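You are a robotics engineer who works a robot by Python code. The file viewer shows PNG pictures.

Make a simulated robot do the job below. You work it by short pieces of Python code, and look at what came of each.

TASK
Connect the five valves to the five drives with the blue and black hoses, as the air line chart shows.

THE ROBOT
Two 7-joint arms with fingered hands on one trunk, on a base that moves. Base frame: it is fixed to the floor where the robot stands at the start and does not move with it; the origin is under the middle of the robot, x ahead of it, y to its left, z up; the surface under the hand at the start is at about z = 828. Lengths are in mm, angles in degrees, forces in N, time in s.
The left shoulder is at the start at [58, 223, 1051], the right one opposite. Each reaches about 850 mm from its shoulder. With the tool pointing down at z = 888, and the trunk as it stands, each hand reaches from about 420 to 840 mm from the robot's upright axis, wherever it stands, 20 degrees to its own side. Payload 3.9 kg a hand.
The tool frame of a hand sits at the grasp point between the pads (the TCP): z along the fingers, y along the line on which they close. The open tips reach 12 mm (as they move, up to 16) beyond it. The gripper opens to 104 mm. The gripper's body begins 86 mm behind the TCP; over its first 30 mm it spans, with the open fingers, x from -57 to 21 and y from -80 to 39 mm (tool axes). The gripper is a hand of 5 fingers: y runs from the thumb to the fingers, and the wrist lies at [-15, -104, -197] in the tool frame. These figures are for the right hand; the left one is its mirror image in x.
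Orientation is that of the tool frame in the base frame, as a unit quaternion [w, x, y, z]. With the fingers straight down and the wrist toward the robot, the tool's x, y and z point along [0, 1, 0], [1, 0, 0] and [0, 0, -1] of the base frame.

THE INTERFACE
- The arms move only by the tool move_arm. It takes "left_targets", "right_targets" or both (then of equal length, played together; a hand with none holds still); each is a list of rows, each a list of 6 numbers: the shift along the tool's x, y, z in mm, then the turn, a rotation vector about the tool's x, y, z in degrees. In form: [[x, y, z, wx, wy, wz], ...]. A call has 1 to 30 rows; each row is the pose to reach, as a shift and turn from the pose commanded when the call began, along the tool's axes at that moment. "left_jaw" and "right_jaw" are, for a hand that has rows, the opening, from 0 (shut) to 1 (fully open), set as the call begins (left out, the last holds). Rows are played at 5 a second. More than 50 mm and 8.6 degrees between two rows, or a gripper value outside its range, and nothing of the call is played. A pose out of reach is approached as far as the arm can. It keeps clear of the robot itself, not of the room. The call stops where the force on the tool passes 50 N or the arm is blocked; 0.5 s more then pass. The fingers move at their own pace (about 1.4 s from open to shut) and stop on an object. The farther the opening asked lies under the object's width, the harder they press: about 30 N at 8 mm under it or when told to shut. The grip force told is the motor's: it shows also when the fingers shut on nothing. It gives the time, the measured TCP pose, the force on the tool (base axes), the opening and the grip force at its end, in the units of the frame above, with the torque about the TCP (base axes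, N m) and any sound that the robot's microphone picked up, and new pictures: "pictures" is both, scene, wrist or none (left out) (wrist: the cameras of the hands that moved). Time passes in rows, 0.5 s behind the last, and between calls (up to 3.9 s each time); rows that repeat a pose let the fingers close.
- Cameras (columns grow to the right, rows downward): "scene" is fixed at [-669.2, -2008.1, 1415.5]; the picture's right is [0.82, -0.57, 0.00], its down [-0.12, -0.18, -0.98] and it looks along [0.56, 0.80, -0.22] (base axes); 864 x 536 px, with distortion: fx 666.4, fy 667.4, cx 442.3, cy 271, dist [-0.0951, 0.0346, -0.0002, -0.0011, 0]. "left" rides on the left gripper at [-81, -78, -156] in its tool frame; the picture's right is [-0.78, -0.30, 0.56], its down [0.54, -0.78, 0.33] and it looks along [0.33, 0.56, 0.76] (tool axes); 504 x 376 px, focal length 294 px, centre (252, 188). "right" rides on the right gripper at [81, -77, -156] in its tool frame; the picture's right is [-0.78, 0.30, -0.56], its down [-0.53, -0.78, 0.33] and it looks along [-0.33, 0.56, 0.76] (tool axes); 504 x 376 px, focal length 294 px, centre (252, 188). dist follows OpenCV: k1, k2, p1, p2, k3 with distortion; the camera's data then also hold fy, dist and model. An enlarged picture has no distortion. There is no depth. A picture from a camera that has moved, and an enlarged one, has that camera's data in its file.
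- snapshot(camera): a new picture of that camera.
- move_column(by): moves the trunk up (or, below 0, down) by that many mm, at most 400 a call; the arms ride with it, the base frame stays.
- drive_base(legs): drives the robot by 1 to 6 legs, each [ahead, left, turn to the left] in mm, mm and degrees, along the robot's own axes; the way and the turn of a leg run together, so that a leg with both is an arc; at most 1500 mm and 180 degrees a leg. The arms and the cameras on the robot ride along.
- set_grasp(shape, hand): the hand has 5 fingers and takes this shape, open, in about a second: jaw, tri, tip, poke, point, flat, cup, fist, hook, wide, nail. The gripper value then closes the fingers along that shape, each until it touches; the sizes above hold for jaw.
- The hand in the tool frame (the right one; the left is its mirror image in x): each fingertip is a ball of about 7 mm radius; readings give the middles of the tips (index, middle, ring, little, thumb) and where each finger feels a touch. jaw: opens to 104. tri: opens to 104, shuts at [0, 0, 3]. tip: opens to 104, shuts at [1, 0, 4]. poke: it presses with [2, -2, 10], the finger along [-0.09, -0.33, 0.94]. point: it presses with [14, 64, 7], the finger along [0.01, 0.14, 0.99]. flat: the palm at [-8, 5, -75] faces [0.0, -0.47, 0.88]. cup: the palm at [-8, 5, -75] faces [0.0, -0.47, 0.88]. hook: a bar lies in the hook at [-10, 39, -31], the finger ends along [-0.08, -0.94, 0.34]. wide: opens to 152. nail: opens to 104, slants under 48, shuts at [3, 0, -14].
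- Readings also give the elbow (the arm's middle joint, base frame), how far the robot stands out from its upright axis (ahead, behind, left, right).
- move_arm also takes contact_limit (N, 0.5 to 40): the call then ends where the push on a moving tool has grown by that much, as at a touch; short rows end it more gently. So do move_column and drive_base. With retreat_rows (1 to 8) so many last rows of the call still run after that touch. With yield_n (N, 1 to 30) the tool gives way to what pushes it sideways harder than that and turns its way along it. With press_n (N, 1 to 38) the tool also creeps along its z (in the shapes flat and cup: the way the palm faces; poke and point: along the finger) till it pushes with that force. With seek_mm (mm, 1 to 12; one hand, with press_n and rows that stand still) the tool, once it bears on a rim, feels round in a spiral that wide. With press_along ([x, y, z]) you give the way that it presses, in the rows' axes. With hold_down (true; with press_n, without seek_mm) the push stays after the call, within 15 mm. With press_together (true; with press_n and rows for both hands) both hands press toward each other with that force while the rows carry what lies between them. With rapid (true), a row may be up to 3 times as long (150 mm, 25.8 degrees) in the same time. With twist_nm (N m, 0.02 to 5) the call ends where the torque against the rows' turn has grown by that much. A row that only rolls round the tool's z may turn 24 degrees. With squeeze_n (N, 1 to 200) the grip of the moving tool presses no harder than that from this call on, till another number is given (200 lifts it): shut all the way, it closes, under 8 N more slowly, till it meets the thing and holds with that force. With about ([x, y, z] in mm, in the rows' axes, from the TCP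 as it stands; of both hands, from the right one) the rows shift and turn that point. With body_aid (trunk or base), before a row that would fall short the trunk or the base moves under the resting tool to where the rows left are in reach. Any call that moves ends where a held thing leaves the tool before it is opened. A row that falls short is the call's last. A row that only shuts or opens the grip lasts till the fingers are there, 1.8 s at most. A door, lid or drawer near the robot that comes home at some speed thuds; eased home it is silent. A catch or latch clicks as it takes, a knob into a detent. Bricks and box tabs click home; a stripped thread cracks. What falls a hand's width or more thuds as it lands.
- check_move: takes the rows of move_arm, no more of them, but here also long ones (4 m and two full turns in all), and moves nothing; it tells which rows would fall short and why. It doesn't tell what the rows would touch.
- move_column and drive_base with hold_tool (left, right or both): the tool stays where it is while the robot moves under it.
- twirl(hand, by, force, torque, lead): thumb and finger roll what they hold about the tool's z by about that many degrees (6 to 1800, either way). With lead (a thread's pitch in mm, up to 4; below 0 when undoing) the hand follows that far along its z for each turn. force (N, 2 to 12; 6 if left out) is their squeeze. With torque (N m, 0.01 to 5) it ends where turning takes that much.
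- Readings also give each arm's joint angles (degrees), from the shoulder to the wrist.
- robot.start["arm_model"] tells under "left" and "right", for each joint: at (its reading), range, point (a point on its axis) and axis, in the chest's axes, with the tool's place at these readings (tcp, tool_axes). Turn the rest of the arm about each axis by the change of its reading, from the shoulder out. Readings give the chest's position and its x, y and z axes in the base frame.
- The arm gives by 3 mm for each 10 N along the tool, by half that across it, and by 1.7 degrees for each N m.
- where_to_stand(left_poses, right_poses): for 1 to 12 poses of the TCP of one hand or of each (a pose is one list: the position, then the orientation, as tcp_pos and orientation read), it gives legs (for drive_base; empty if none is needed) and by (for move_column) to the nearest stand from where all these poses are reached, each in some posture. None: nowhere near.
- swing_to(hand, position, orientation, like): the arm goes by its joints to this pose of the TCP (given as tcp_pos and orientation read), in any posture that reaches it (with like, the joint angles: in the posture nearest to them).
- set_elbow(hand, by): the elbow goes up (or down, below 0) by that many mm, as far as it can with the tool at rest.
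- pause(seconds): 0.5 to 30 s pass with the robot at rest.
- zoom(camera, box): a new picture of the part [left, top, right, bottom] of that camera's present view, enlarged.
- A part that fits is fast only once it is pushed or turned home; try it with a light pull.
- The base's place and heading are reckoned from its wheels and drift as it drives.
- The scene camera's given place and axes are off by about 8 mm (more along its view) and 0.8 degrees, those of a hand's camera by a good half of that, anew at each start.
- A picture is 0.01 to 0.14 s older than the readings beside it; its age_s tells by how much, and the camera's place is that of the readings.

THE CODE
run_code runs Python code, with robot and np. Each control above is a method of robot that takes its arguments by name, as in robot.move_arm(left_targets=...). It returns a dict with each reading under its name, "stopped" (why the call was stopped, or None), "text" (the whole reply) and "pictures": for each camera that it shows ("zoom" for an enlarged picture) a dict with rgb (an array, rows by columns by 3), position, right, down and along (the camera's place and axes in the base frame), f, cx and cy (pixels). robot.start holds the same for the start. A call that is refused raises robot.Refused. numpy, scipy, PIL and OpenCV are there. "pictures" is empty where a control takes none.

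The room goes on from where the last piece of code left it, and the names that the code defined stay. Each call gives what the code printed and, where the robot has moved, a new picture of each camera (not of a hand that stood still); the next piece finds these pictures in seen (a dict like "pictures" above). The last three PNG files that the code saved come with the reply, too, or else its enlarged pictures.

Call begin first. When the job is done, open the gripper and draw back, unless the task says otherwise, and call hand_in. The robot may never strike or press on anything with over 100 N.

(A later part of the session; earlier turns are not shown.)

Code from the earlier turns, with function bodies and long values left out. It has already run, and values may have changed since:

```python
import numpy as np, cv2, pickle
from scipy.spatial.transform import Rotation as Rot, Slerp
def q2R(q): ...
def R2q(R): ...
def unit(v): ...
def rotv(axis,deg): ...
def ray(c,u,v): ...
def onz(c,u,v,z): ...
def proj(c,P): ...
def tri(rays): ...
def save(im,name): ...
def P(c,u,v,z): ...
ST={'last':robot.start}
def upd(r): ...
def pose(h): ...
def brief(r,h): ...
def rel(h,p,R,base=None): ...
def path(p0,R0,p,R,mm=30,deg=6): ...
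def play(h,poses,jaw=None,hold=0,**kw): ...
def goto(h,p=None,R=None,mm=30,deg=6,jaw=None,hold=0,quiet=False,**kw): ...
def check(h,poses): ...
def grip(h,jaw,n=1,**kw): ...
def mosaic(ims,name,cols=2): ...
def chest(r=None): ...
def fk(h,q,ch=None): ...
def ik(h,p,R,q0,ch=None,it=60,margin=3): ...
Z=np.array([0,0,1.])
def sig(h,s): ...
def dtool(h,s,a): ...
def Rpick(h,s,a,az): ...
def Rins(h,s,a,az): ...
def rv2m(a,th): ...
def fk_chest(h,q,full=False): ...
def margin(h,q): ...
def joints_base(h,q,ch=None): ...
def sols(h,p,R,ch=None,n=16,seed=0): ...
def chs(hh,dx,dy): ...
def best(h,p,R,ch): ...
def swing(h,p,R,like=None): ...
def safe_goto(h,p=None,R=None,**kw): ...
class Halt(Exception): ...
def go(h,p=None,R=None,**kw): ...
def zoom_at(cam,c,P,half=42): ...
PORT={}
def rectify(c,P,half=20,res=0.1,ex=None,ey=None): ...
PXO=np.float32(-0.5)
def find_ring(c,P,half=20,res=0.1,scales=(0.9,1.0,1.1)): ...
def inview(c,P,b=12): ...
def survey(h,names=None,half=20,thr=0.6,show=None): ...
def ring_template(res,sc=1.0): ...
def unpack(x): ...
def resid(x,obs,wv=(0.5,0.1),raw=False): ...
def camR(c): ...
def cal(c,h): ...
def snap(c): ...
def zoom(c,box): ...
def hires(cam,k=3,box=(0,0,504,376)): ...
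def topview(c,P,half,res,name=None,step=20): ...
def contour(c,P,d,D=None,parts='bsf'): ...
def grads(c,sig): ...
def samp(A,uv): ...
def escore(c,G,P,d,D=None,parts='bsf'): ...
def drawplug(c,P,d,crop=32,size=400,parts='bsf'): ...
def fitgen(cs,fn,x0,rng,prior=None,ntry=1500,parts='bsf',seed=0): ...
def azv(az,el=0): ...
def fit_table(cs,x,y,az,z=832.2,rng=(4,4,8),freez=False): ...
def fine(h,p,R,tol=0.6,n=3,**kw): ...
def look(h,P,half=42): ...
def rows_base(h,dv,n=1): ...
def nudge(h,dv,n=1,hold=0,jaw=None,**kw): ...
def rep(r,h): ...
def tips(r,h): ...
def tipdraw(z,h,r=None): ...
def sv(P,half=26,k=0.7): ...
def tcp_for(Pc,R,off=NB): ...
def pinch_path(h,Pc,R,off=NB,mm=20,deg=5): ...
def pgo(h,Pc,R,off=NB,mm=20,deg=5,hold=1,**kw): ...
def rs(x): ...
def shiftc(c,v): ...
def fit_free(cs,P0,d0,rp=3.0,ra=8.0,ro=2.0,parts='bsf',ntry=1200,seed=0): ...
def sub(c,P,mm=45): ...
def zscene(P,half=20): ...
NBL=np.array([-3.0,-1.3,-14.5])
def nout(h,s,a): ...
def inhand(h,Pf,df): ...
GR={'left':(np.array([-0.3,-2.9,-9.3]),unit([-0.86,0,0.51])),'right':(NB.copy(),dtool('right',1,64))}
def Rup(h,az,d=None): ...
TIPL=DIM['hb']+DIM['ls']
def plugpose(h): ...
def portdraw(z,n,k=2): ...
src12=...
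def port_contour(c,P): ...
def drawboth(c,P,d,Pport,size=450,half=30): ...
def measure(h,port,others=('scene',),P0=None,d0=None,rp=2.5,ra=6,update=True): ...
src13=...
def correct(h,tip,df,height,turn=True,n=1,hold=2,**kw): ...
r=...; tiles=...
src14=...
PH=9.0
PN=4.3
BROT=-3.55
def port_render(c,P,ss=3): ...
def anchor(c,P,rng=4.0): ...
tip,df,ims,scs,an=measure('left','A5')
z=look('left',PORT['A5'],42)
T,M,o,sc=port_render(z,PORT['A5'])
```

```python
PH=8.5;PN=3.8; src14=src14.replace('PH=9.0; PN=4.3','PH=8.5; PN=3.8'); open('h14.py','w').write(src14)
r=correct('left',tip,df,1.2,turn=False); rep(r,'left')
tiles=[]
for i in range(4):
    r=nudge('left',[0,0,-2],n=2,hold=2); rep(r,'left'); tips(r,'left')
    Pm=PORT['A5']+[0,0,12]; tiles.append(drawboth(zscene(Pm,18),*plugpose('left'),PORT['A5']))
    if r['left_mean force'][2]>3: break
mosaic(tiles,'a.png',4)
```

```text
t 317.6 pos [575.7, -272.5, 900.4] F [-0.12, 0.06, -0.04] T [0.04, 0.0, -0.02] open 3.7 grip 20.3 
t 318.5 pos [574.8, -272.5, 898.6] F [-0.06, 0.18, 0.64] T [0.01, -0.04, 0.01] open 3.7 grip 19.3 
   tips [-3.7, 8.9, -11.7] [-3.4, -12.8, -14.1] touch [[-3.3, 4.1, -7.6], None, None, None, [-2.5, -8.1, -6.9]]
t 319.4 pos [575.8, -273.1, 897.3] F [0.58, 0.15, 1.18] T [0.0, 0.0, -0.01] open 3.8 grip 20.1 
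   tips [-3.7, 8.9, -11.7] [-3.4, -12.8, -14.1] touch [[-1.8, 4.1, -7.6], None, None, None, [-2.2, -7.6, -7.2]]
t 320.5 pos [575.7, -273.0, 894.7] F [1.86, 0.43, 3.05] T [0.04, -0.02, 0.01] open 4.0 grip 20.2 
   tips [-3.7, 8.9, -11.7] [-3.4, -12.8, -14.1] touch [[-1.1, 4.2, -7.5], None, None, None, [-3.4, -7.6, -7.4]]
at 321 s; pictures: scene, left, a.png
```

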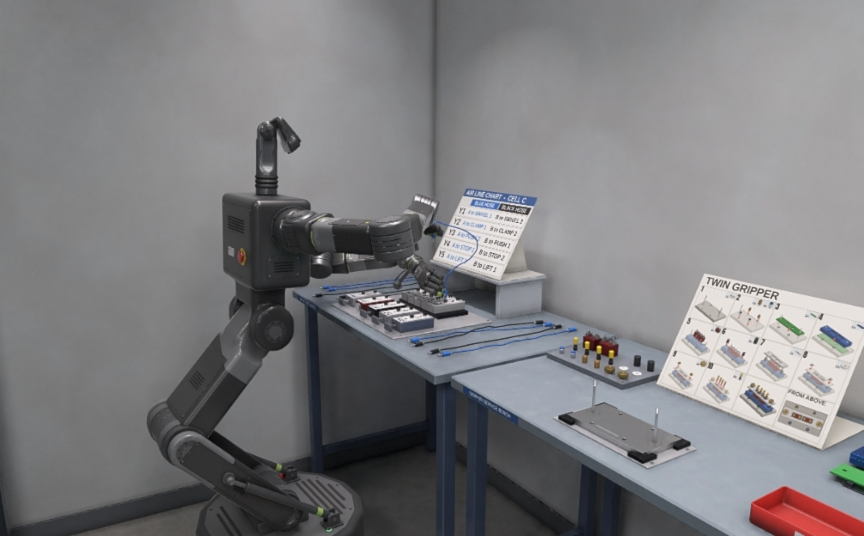

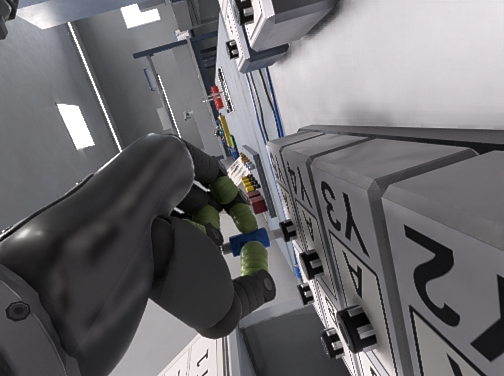

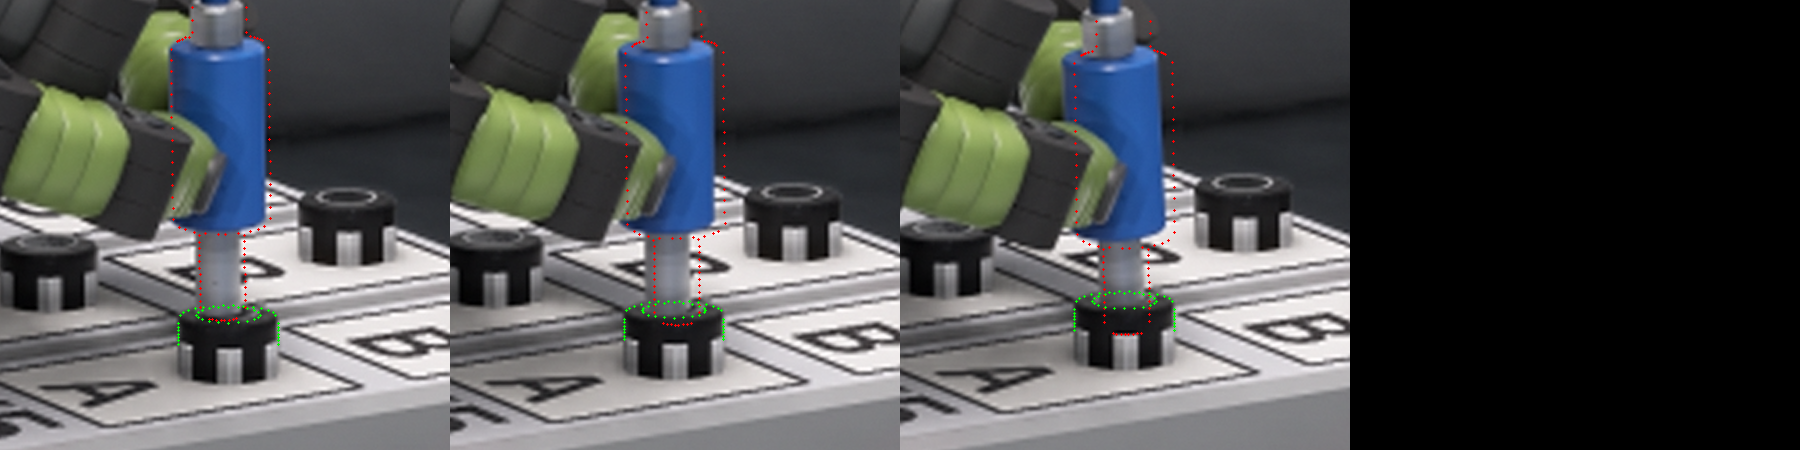

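```python
tip,df,ims,scs,an=measure('left','A5',update=False); tiles=list(ims)
r=nudge('left',[1.5,0.3,0],n=1,hold=3); rep(r,'left')
for i in range(3):
    r=nudge('left',[0,0,-2],n=2,hold=2); rep(r,'left'); tips(r,'left')
    if r['left_mean force'][2]>6: break
tip,df,ims,scs,an=measure('left','A5',update=False,rp=4); tiles+=ims
mosaic(tiles,'a.png',4)
```

```text
meas tip [-0.09 -0.09 -3.35] dir [ 0.05 -0.02 -1.  ] off -0.25 [0.35, 0.37] anch [(0.72, array([ 0.6,  0.3, -0.3])), (0.88, array([-0. ,  0.2,  0.5]))] | tool [ 0.7  -1.38 -8.95] a=58.7
t 321.4 pos [576.2, -273.7, 895.0] F [-0.34, -0.19, 1.59] T [-0.01, 0.01, 0.01] open 4.1 grip 20.2 
t 322.3 pos [576.8, -273.4, 894.5] F [-1.5, -0.75, 4.0] T [0.01, 0.05, 0.0] open 4.1 grip 19.8 
   tips [-3.7, 8.9, -11.7] [-3.4, -12.8, -14.1] touch [[-2.8, 4.7, -6.6], None, None, None, [-1.9, -7.7, -7.1]]
t 323.6 pos [577.3, -272.7, 890.5] F [-0.72, -1.23, 3.84] T [-0.01, 0.02, 0.03] open 4.3 grip 20.2 
   tips [-3.2, 9.2, -11.0] [-3.4, -12.8, -14.1] touch [[-2.2, 3.4, -6.6], None, None, None, [-1.4, -8.5, -7.6]]
t 324.6 pos [577.4, -272.7, 890.1] F [-0.74, -1.16, 5.63] T [0.04, 0.03, 0.01] open 4.7 grip 20.1 
   tips [-2.7, 8.5, -12.7] [-3.4, -12.8, -14.1] touch [[-2.4, 4.3, -6.5], None, None, None, [-2.4, -7.3, -7.8]]
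  meas tip [-0.11  1.09 -7.88] dir [-0.01 -0.01 -1.  ] off 0.46 [0.3, 0.36] anch [(0.7, array([0.8, 0.2, 0.7])), (0.87, array([-0. ,  0.2,  0.5]))] | tool [ 1.42 -1.52 -9.96] a=61.4
at 325 s; pictures: scene, left, a.png
```

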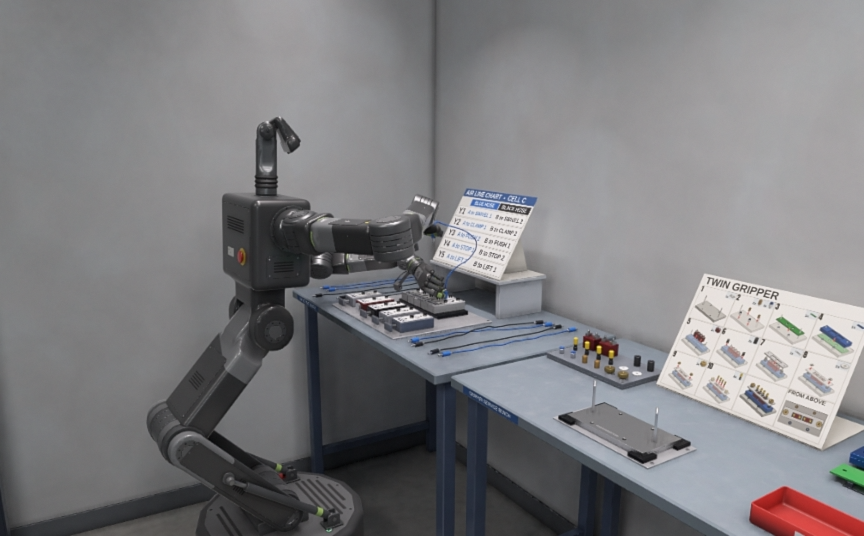

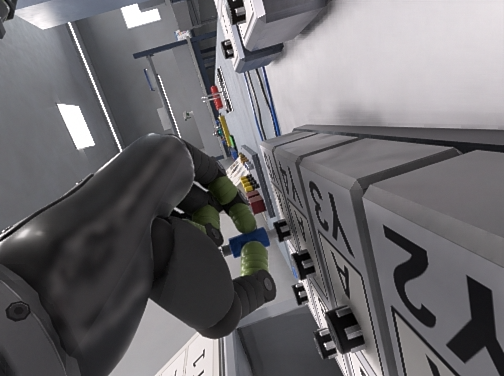

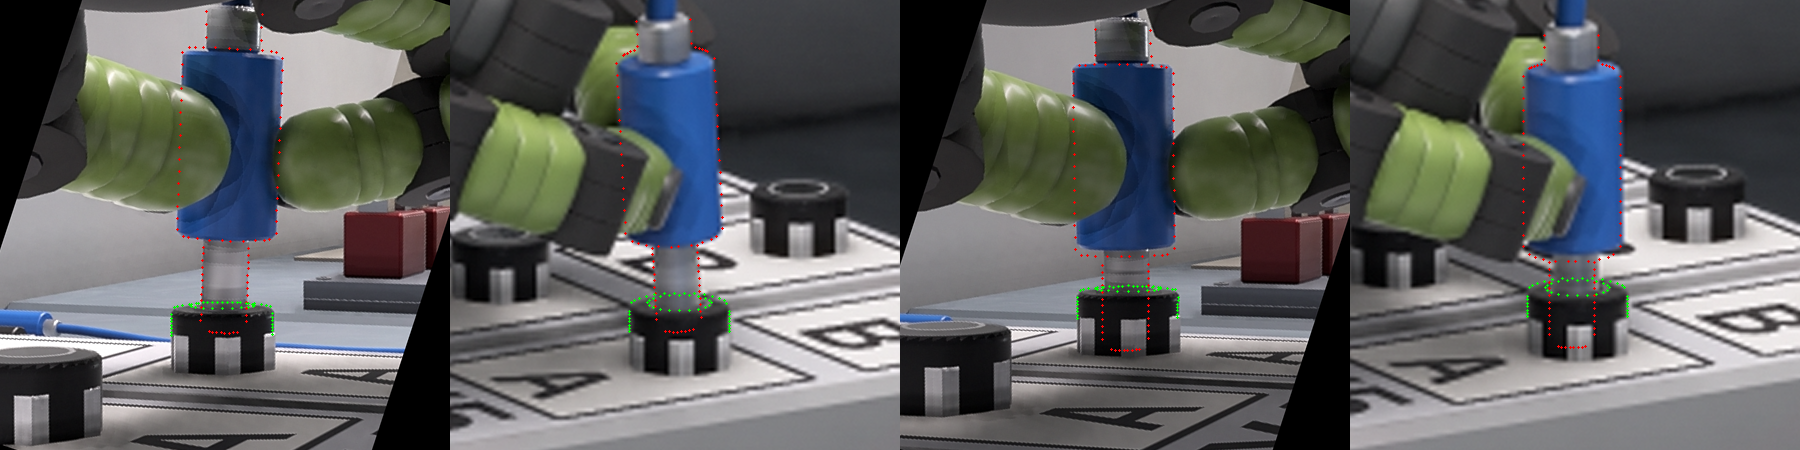

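```python
r=nudge('left',[-0.3,-0.5,0],n=1,hold=1)
for i in range(6):
    r=nudge('left',[0,0,-1.5],n=1,hold=2); rep(r,'left'); tips(r,'left')
    if r['left_mean force'][2]>13 or 'click' in r['text']: break
tip,df,ims,scs,an=measure('left','A5',update=False,rp=4)
mosaic(ims,'a.png',4)
```

```text
t 325.8 pos [576.6, -273.9, 890.3] F [0.12, 0.19, 7.08] T [0.05, 0.03, 0.03] open 4.8 grip 20.0 
   tips [-2.7, 8.5, -12.7] [-3.4, -12.8, -14.1] touch [[-0.8, 3.7, -7.3], None, None, None, [-1.8, -8.1, -8.5]]
t 326.5 pos [577.1, -274.2, 889.6] F [1.01, 0.7, 8.16] T [0.1, 0.0, 0.02] open 4.8 grip 19.7 
   tips [-2.7, 8.5, -12.7] [-2.3, -13.3, -14.0] touch [[-0.7, 4.0, -8.1], None, None, None, [-2.2, -7.8, -8.3]]
t 327.2 pos [577.8, -274.7, 889.4] F [1.09, 0.38, 9.22] T [0.1, 0.01, -0.01] open 4.6 grip 19.7 
   tips [-2.7, 8.5, -12.7] [-2.3, -13.3, -14.0] touch [[0.0, 3.1, -8.4], None, None, None, [-1.7, -7.8, -7.6]]
t 327.9 pos [577.5, -274.7, 889.2] F [1.25, 0.89, 10.25] T [0.11, 0.03, -0.03] open 4.6 grip 20.8 
   tips [-2.7, 8.5, -12.7] [-2.3, -13.3, -14.0] touch [[-0.4, 3.3, -8.8], None, None, None, [-2.1, -7.6, -8.0]]
t 328.6 pos [577.5, -272.7, 887.8] F [0.74, -0.39, 9.39] T [0.07, 0.09, 0.0] open 4.8 grip 20.3 
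   tips [-2.7, 8.5, -12.7] [-0.9, -12.8, -14.4] touch [[-1.1, 3.9, -8.5], None, None, None, [-1.3, -8.4, -8.7]]
t 329.3 pos [577.7, -272.8, 887.7] F [0.03, -0.43, 11.67] T [0.08, 0.07, 0.03] open 4.9 grip 20.2 
   tips [-2.7, 8.5, -12.7] [-0.9, -12.8, -14.4] touch [[-1.3, 3.9, -8.3], None, None, None, [-2.6, -7.2, -8.1]]
  meas tip [ 1.06 -1.87 -9.46] dir [ 0.03 -0.08 -1.  ] off 0.03 [0.34, 0.33] anch [(0.71, array([-0.1, -0.1,  1.1])), (0.85, array([-0. ,  0.2,  0.5]))] | tool [  2.56   0.09 -10.15] a=57.2
at 329 s; pictures: scene, left, a.png
```

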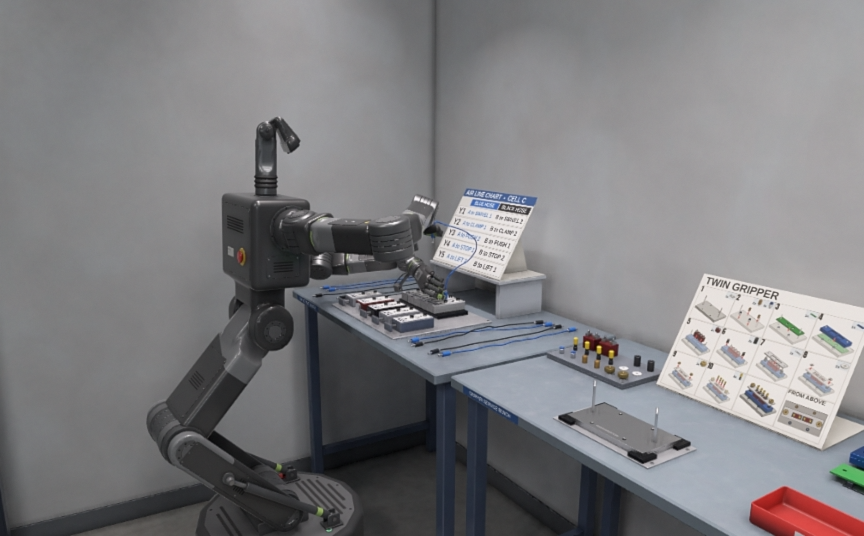

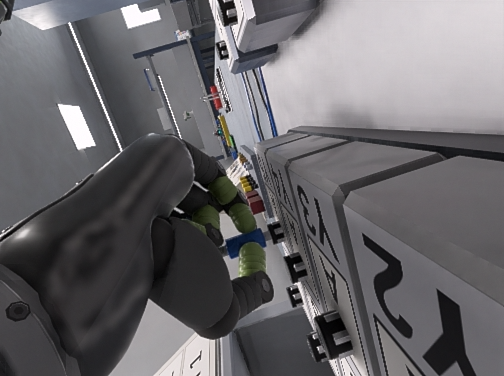

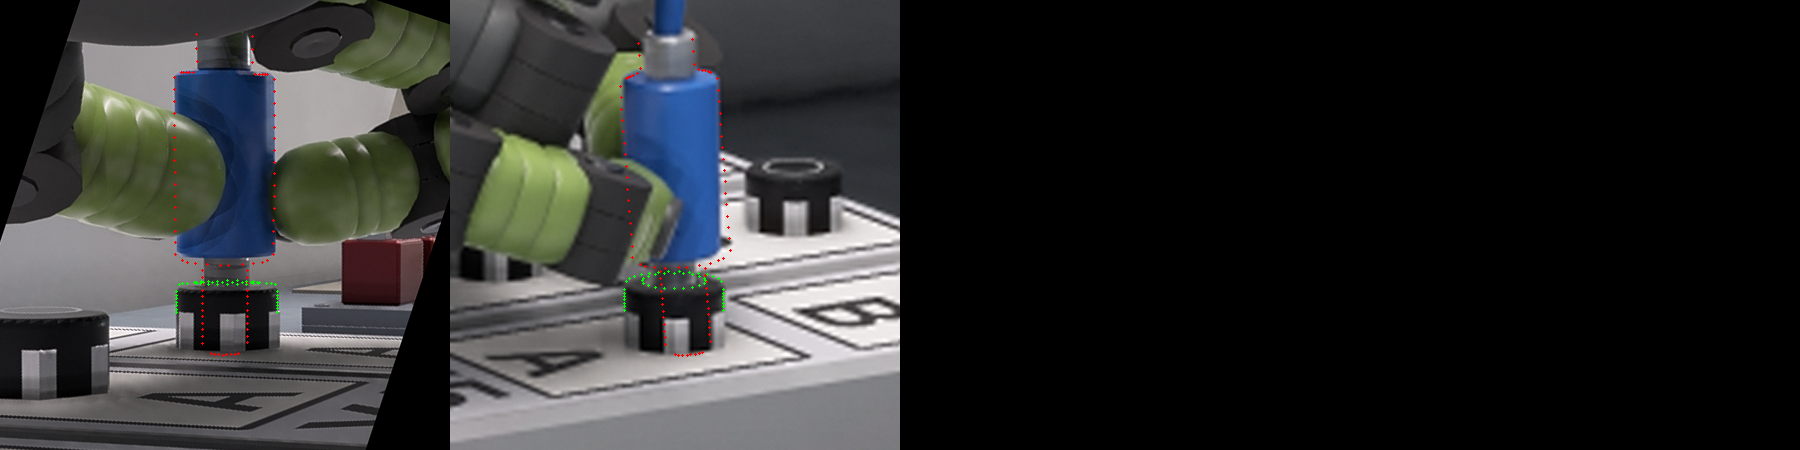

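```python
tiles=[]
def portview(h,n,size=400):
    Pm=PORT[n]+[0,0,12]; out=[]
    for z in (look(h,Pm,58),zscene(Pm,18)):
        u0=proj(z,Pm); sc=z['f']/((Pm-z['position'])@z['along']); k=size/(2*26*sc)
        up=proj(z,Pm+Z)-u0; ang=np.arctan2(up[0],-up[1]); Rm=np.array([[np.cos(ang),np.sin(ang)],[-np.sin(ang),np.cos(ang)]])*k
        out.append(cv2.warpAffine(z['rgb'],np.c_[Rm,size/2-Rm@u0],(size,size),flags=cv2.INTER_CUBIC))
    return out
for i in range(8):
    r=nudge('left',[0,0,-1.5],n=1,hold=2,squeeze_n=24); rep(r,'left'); tips(r,'left')
    if i%2: tiles+=portview('left','A5')
    if r['left_mean force'][2]>19 or 'click' in r['text'] or r['stopped']: break
tiles+=portview('left','A5')
mosaic(tiles,'a.png',4)
```

```text
t 330.4 pos [576.8, -273.1, 884.0] F [0.47, -0.61, 12.31] T [0.05, 0.05, -0.01] open 4.8 grip 24.1 
   tips [-3.8, 9.3, -13.8] [-0.9, -12.8, -14.4] touch [[-1.3, 4.1, -8.2], None, None, None, [-2.1, -7.7, -7.9]]
t 331.0 pos [577.2, -273.6, 882.3] F [1.03, -1.35, 10.75] T [0.07, 0.02, -0.01] open 4.8 grip 24.5 ['heard: snap']
   tips [-3.8, 9.3, -13.8] [-0.9, -12.8, -14.4] touch [[-0.9, 3.2, -8.0], None, None, None, [-1.6, -8.3, -8.2]]
t 331.7 pos [577.2, -273.6, 882.3] F [0.71, -1.15, 11.6] T [0.07, 0.01, 0.0] open 4.8 grip 23.4 
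   tips [-3.8, 9.3, -13.8] [-0.9, -12.8, -14.4] touch [[-0.7, 3.7, -7.6], None, None, None, [-1.7, -7.7, -8.1]]
t 332.6 pos [577.2, -273.6, 882.1] F [1.05, -0.76, 13.25] T [0.16, 0.07, -0.02] open 4.8 grip 24.1 
   tips [-3.8, 9.3, -13.8] [-0.9, -12.8, -14.4] touch [[-0.4, 3.6, -8.2], None, None, None, [-1.7, -8.0, -8.2]]
t 333.3 pos [577.2, -273.7, 882.0] F [2.13, 0.66, 16.37] T [0.12, 0.03, -0.08] open 4.4 grip 23.9 
   tips [-3.5, 8.0, -13.1] [-0.9, -12.8, -14.4] touch [[0.1, 3.9, -8.7], None, None, None, [-1.7, -8.6, -7.2]]
t 334.0 pos [576.3, -273.9, 882.6] F [2.21, 1.08, 17.07] T [0.17, 0.06, -0.05] open 4.4 grip 23.9 
   tips [-3.5, 8.0, -13.1] [-0.9, -12.8, -14.4] touch [[-0.6, 4.1, -7.9], None, None, None, [-1.7, -8.6, -7.9]]
t 334.7 pos [576.4, -273.9, 882.3] F [2.12, 0.44, 18.95] T [0.14, 0.14, -0.03] open 4.4 grip 23.8 
   tips [-3.5, 8.0, -13.1] [-0.9, -12.8, -14.4] touch [[-1.2, 4.1, -7.9], None, None, None, [-2.4, -7.2, -8.0]]
t 335.4 pos [576.3, -274.0, 882.3] F [2.56, 1.44, 21.08] T [0.14, 0.09, -0.02] open 4.4 grip 24.4 
   tips [-3.5, 8.0, -13.1] [-0.9, -12.8, -14.4] touch [[-1.8, 3.1, -7.1], None, None, None, [-1.8, -8.5, -8.4]]
at 335 s; pictures: scene, left, a.png
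```

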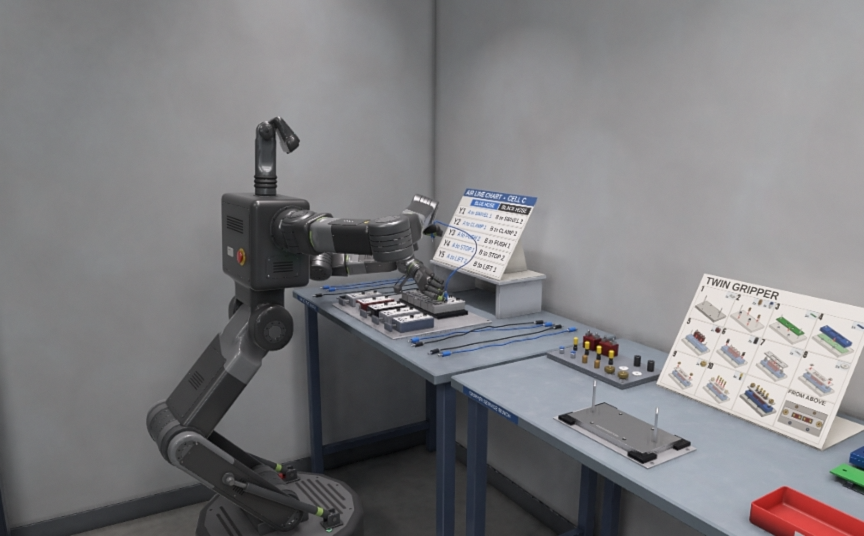

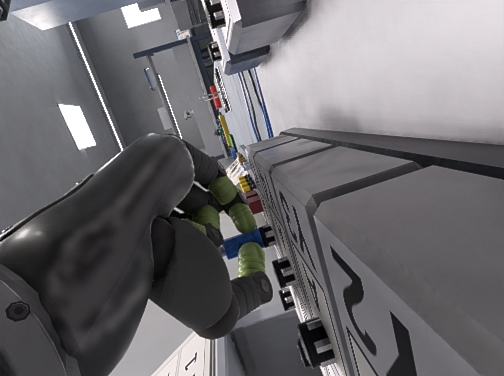

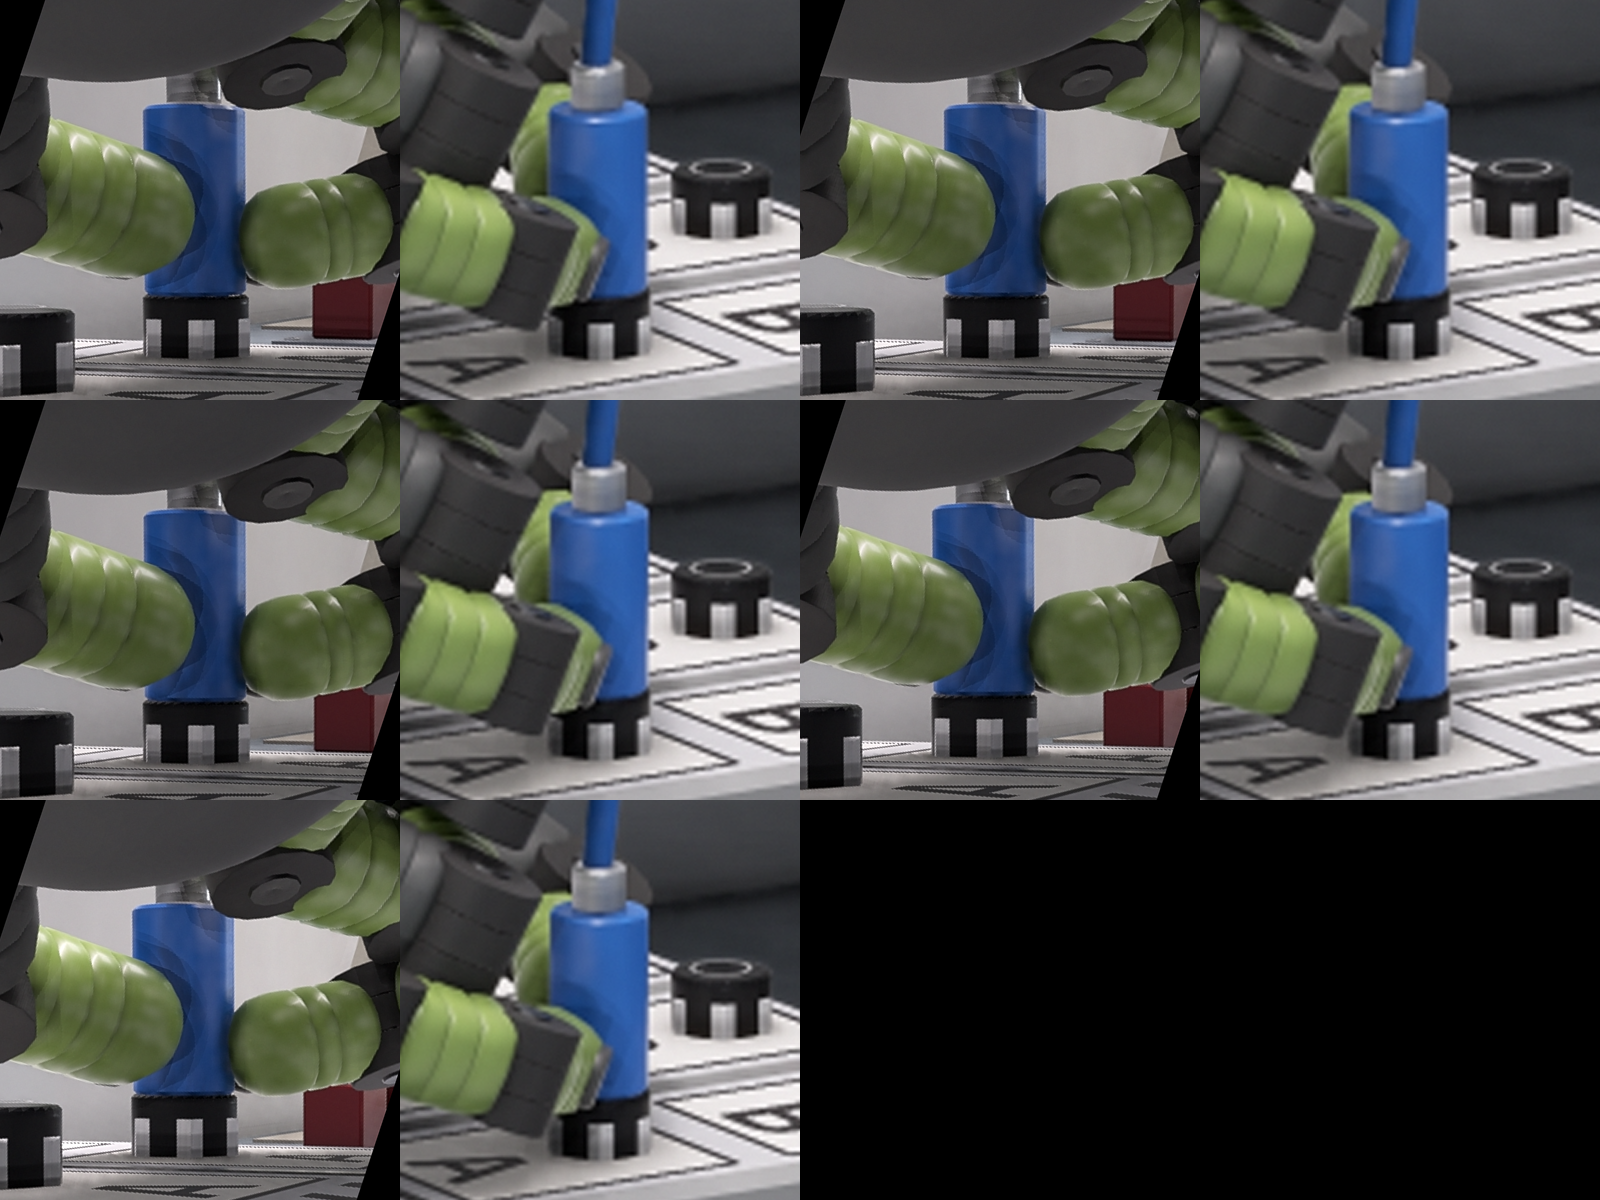

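```python
src15 = r'''
def fz(r,h): return np.array(r.get(h+'_mean force',r[h+'_force']),float)
def pull_test(h,port,target=-3.5):
    r=upd(robot.pause(seconds=0.5)); F=fz(r,h); log=[]
    for i in range(12):
        if F[2]<target: break
        dz=float(np.clip((F[2]-target+1)*0.4,1.0,5))
        r=nudge(h,[0,0,dz],n=1,hold=2); F=fz(r,h); log.append((round(dz,1),round(F[2],1),r[h+'_tcp_pos'][2]))
        if r['stopped'] or 'heard' in r['text']: rep(r,h); break
    print('  pull',log); ims=portview(h,port)
    ok=F[2]<target
    r=nudge(h,[0,0,F[2]*0.5],n=1,hold=2); rep(r,h)
    return ok,ims
'''
open('h15.py','w').write(src15); exec(src15)
ok,ims=pull_test('left','A5'); print(ok)
r=grip('left',0.21,n=3); rep(r,'left'); tips(r,'left')
e=azv(-45)
r=nudge('left',-22*e+[0,0,6],n=4,hold=1); rep(r,'left'); tips(r,'left')
ims+=portview('left','A5')
r=nudge('left',-40*e+[0,0,60],n=5,hold=1); rep(r,'left')
mosaic(ims,'a.png',4)
save(zoom('scene',[350,190,530,340])['rgb'],'b.png')
```

```text
pull [(5.0, np.float64(14.2), 882.3), (5.0, np.float64(6.6), 882.5), (4.4, np.float64(0.1), 882.7), (1.9, np.float64(0.1), 881.8), (1.8, np.float64(-3.8), 884.6)]
t 341.5 pos [578.0, -274.0, 885.0] F [1.27, 0.31, -0.58] T [-0.03, -0.05, 0.03] open 2.5 grip 24.0 
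True
t 344.1 pos [576.8, -275.2, 883.4] F [0.38, 0.13, -0.44] T [0.01, -0.01, 0.0] open 22.0 grip 0.1 
   tips [-1.1, 18.5, -13.0] [-1.6, -19.3, -15.5] touch None
t 345.6 pos [561.5, -258.7, 890.5] F [0.0, -0.3, -0.8] T [-0.02, 0.02, -0.02] open 22.0 grip 0.1 
   tips [-1.1, 18.5, -13.0] [-1.6, -19.3, -15.5] touch None
t 347.1 pos [532.8, -228.9, 951.1] F [0.2, -0.7, 0.4] T [-0.01, 0.0, -0.02] open 22.0 grip 0.0
at 347 s; pictures: scene, left, a.png, b.png
```

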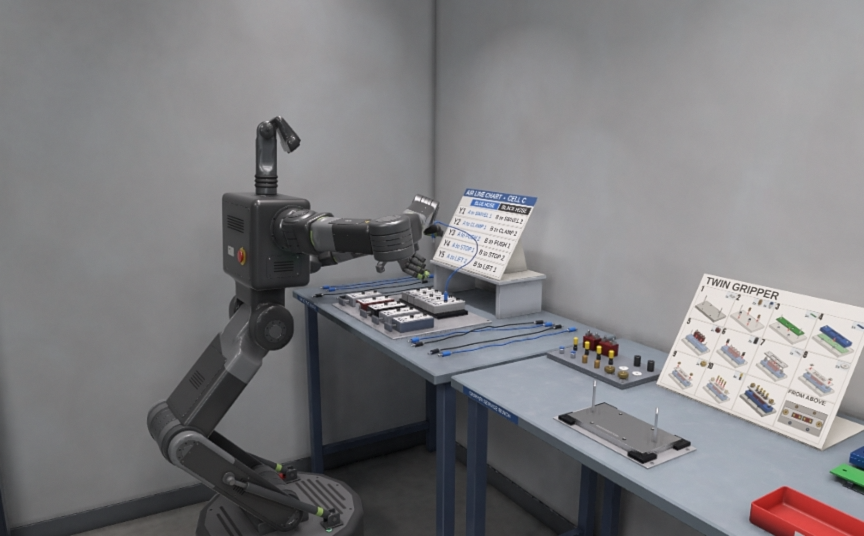

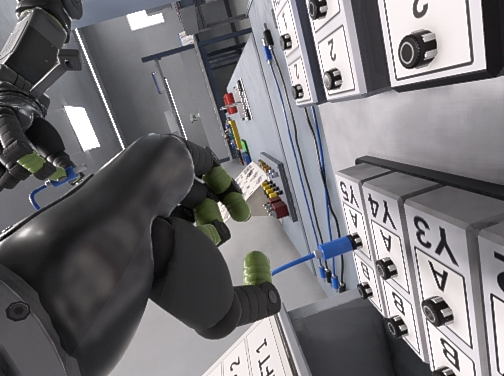

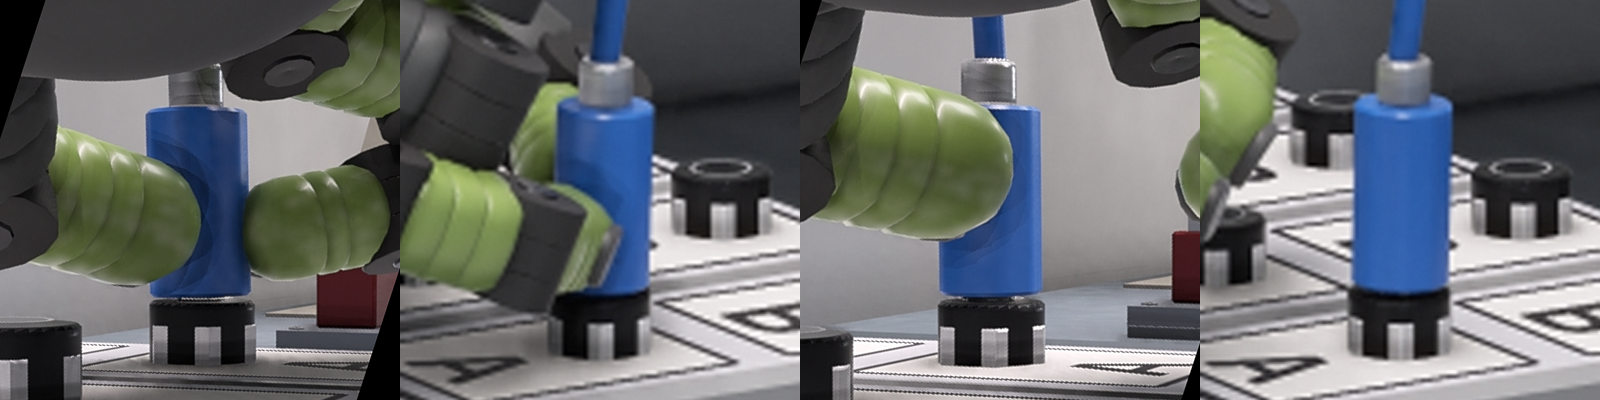

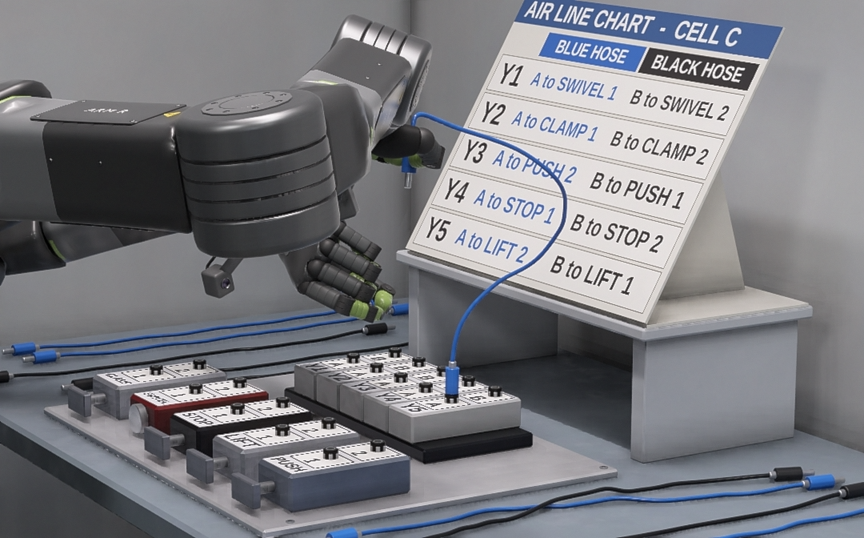

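```python
DONE={'A5':'blue'}
pgo('left',[490,-90,990],Rins('left',1,57,-60),off=NBL)
print(best('right',tcp_for(PORT['LIFT2']+[0,0,13],Rins('right',1,64,0)),Rins('right',1,64,0),None))
print(best('right',tcp_for(PORT['LIFT2']+[0,0,13],Rins('right',1,64,-15)),Rins('right',1,64,-15),None))
print(best('right',tcp_for(PORT['LIFT2']+[0,0,13],Rins('right',1,64,15)),Rins('right',1,64,15),None))
print(ST['last']['right_joint angles'])
Pf,df=plugpose('right')
zl=look('right',Pf,50); zs=zscene(Pf)
Pf,df,off,scs,ims=fit_free([zl,zs],Pf,df,rp=3,ra=10); print(df,off,scs); GR['right']=inhand('right',Pf,df)
mosaic(ims,'a.png')
# shelf corners
HL=hires('left',2); save(HL['rgb'],'b.png')
```

```text
t 349.2 pos [495.8, -103.9, 983.0] F [0.5, -0.6, 0.3] T [0.02, 0.01, 0.03] open 22.0 grip 0.0 
   J [57.5, 35.9, -45.0, 86.0, 117.3, -79.2, -132.2] elbow [257.6, 234.9, 1022.7]
 | m 19 [ 41  51 -70 125  -2 -35 -15]        | none                                     
 | m 17 [  66   44 -103  127  -17  -62   19] | m  3 [  84   38 -123  127  161   67 -144]
 | m 24 [ 48  56 -75 120  28 -15 -42]        | m  3 [  70   56 -102  120  161   14 -167]
[108.6, 79.8, -97.0, 125.2, 116.4, -27.4, -93.8]
[-0.09 -0.03 -1.  ] -0.09618026348346474 [0.49, 0.24]
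   in tool [  1.48  -1.89 -13.28] [ 0.94 -0.    0.34] a=70.0
at 349 s; pictures: scene, left, a.png, b.png
```

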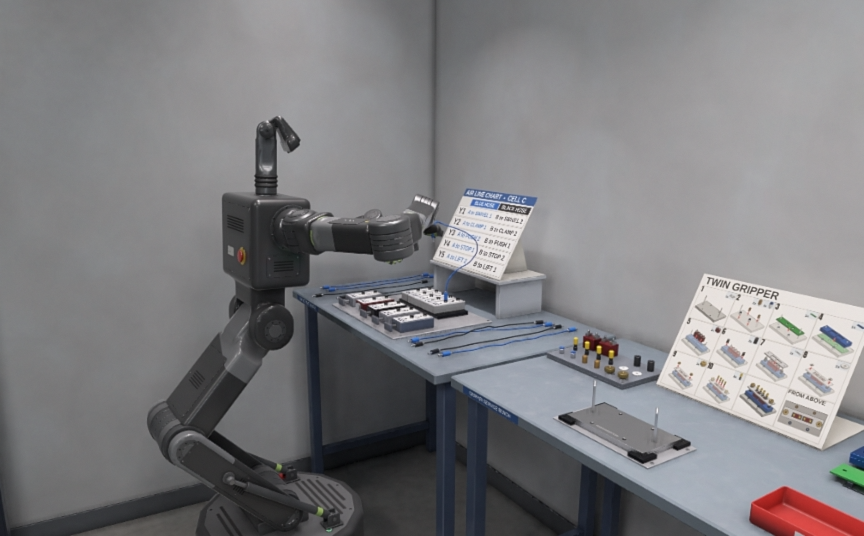

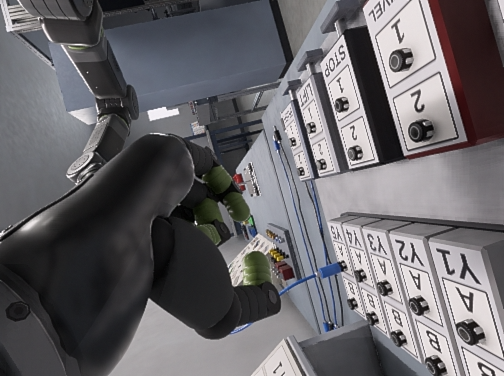

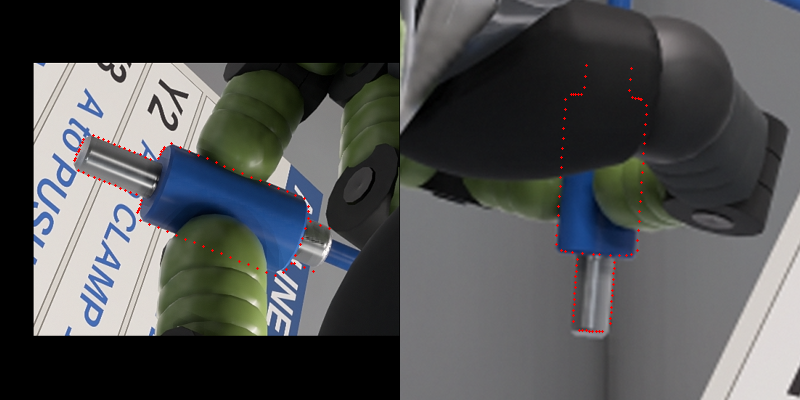

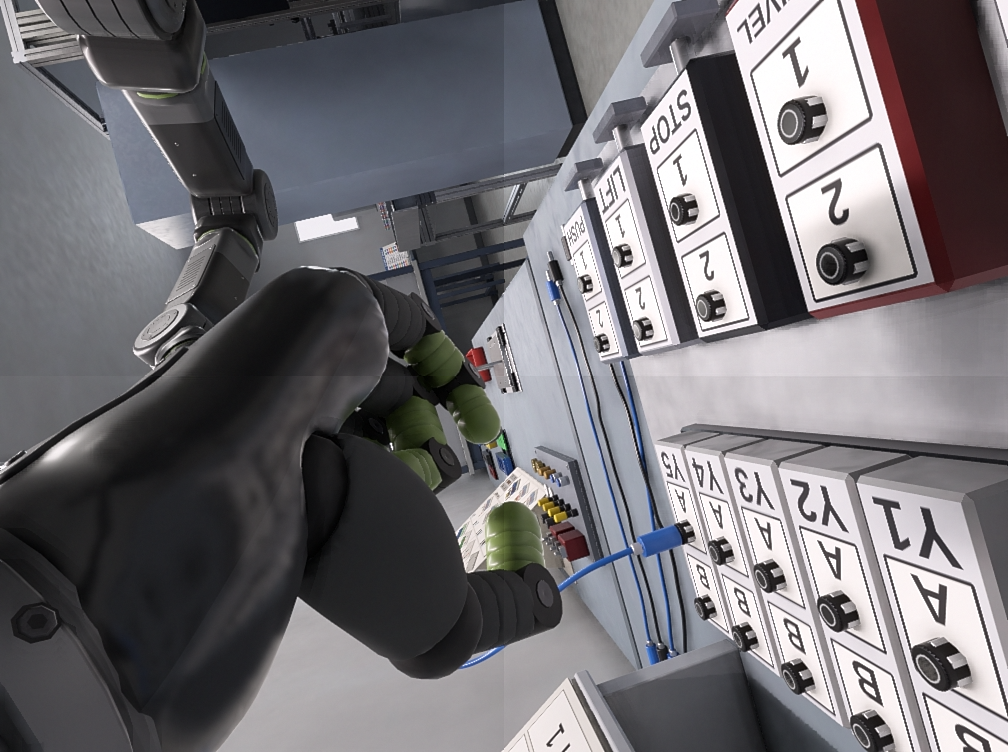

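```python
pgo('right',[444,-280,1000],Rup('right',0),off=GR['right'][0],mm=12)
ims=[zoom('scene',[350,210,530,340])]
pgo('right',PORT['LIFT2']+[0,0,TIPL+22],Rup('right',-5),off=GR['right'][0],mm=10,hold=3,contact_limit=6)
ims.append(zoom('scene',[350,210,530,340]))
mosaic(ims,'b.png')
Pf,df=plugpose('right'); Pm=(Pf+PORT['LIFT2'])/2
mosaic([drawboth(z,Pf,df,PORT['LIFT2'],half=36) for z in (look('right',Pm,70),look('left',Pm),zscene(Pm))],'a.png',3)
```

```text
t 352.2 pos [456.7, -277.6, 996.6] F [-0.2, 0.5, 0.1] T [0.01, 0.03, 0.03] open 5.0 grip 13.3 
   J [71.1, 61.1, -87.1, 137.6, 3.0, -39.6, -3.0] elbow [188.5, -670.7, 1103.9]
t 357.4 pos [457.8, -256.0, 913.7] F [0.06, -0.24, -0.2] T [-0.03, 0.0, 0.0] open 5.1 grip 13.1 
   J [55.4, 51.6, -87.3, 130.4, -17.6, -46.2, 4.5] elbow [197.4, -638.7, 1035.7]
at 357 s; pictures: scene, right, b.png, a.png
```

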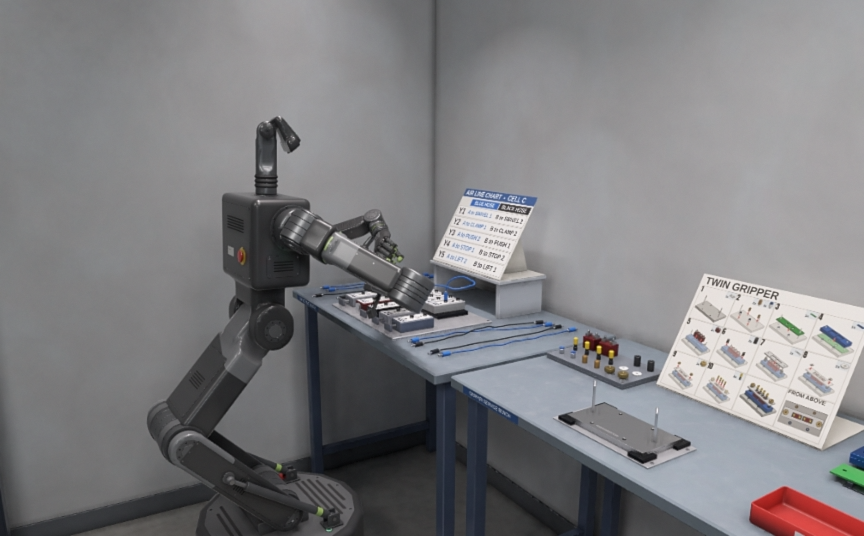

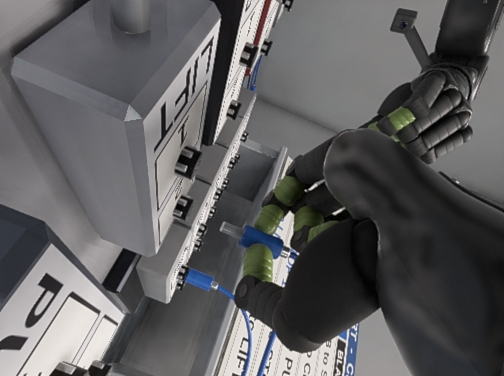

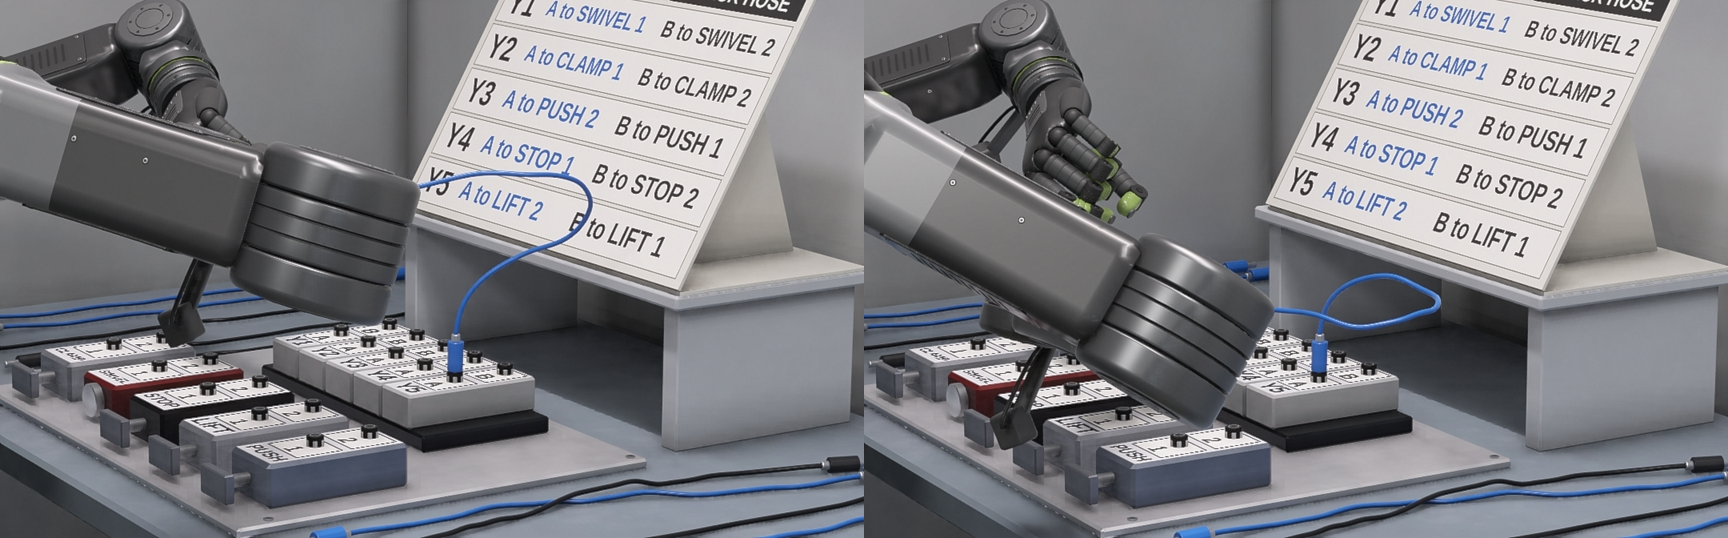

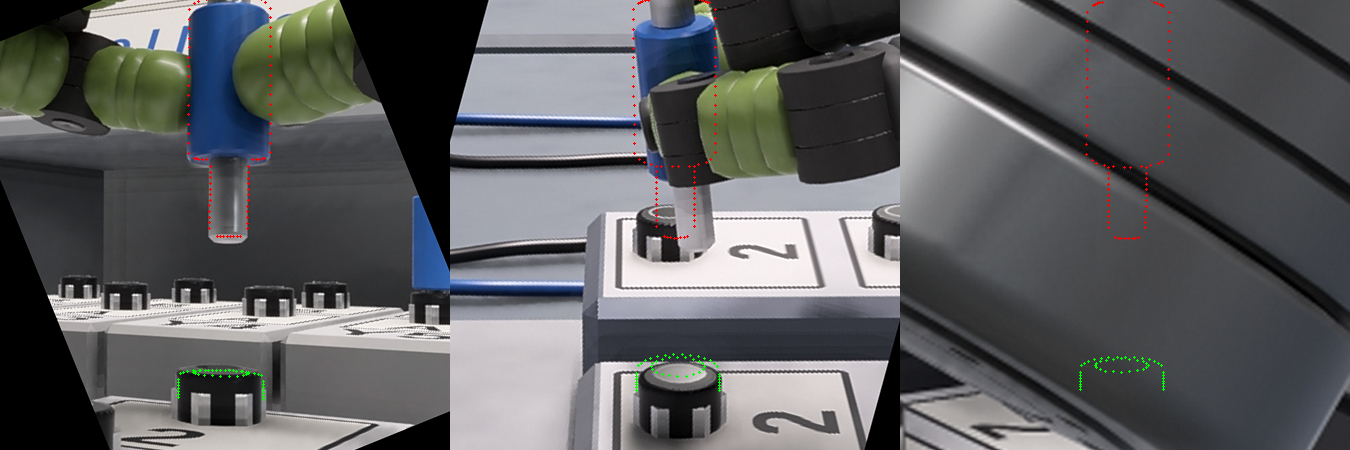

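```python
def measure(h,port,others=('scene',),P0=None,d0=None,rp=2.5,ra=6,update=True,own=True):
    Pf,df=plugpose(h) if P0 is None else (P0,d0); Pt=PORT[port]; Pm=(Pf+Pt)/2
    cs=[];info=[]; ext=np.linalg.norm(Pf-Pt)/2+20
    for k in (h,)+tuple(others):
        if k=='scene': z=zscene(Pm,max(18,ext*0.55))
        else:
            c0=snap(k); z=zoom_at(k,c0,Pm,max(42,ext*294/((Pm-c0['position'])@c0['along'])*(1.0 if k==h else 1.1)))
        z2,s,sh=anchor(z,Pt)
        if s<0.5: z2,sh=z,np.zeros(3)
        cs.append(z2); info.append((round(s,2),sh))
    Pf=Pf-info[0][1]
    Pf,df,off,scs,_=fit_free(cs,Pf,df,rp=rp,ra=ra,ro=0.7)
    tip=Pf+TIPL*df-Pt; p,R=pose(h); o=R.T@(Pf+info[0][1]-p); d=R.T@df
    print('  meas tip',tip,'dir',df,'off %.2f'%off,scs,'anch',[(s,np.round(sh,1)) for s,sh in info],'| tool',o,'a=%.1f'%np.degrees(np.arctan2(abs(d[0]),d[2])))
    if update: GR[h]=(o,d)
    return tip,df,[drawboth(c,Pf,df,Pt,half=max(30,ext)) for c in cs],scs,[i[0] for i in info]
tip,df,ims,scs,an=measure('right','LIFT2',others=('left',),rp=3.5,ra=10)
mosaic(ims,'a.png')
p,R=pose('right'); print('camera',p+R@np.array([81,-77,-156.]),'wrist',p+R@np.array([-15,-104,-197.]))
save(zscene(p+R@np.array([40,-77,-156.]),50)['rgb'],'b.png')
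```

```text
meas tip [-3.08 -2.68 19.47] dir [-0.11 -0.03 -0.99] off 0.14 [0.53, 0.4] anch [(0.84, array([-0. ,  0.4,  1.2])), (0.63, array([-0.3,  0.5, -1.2]))] | tool [  2.92  -2.22 -13.63] a=75.5
camera [ 277.49 -317.93  891.79] wrist [ 270.24 -344.93  995.92]
at 357 s; pictures: a.png, b.png
```

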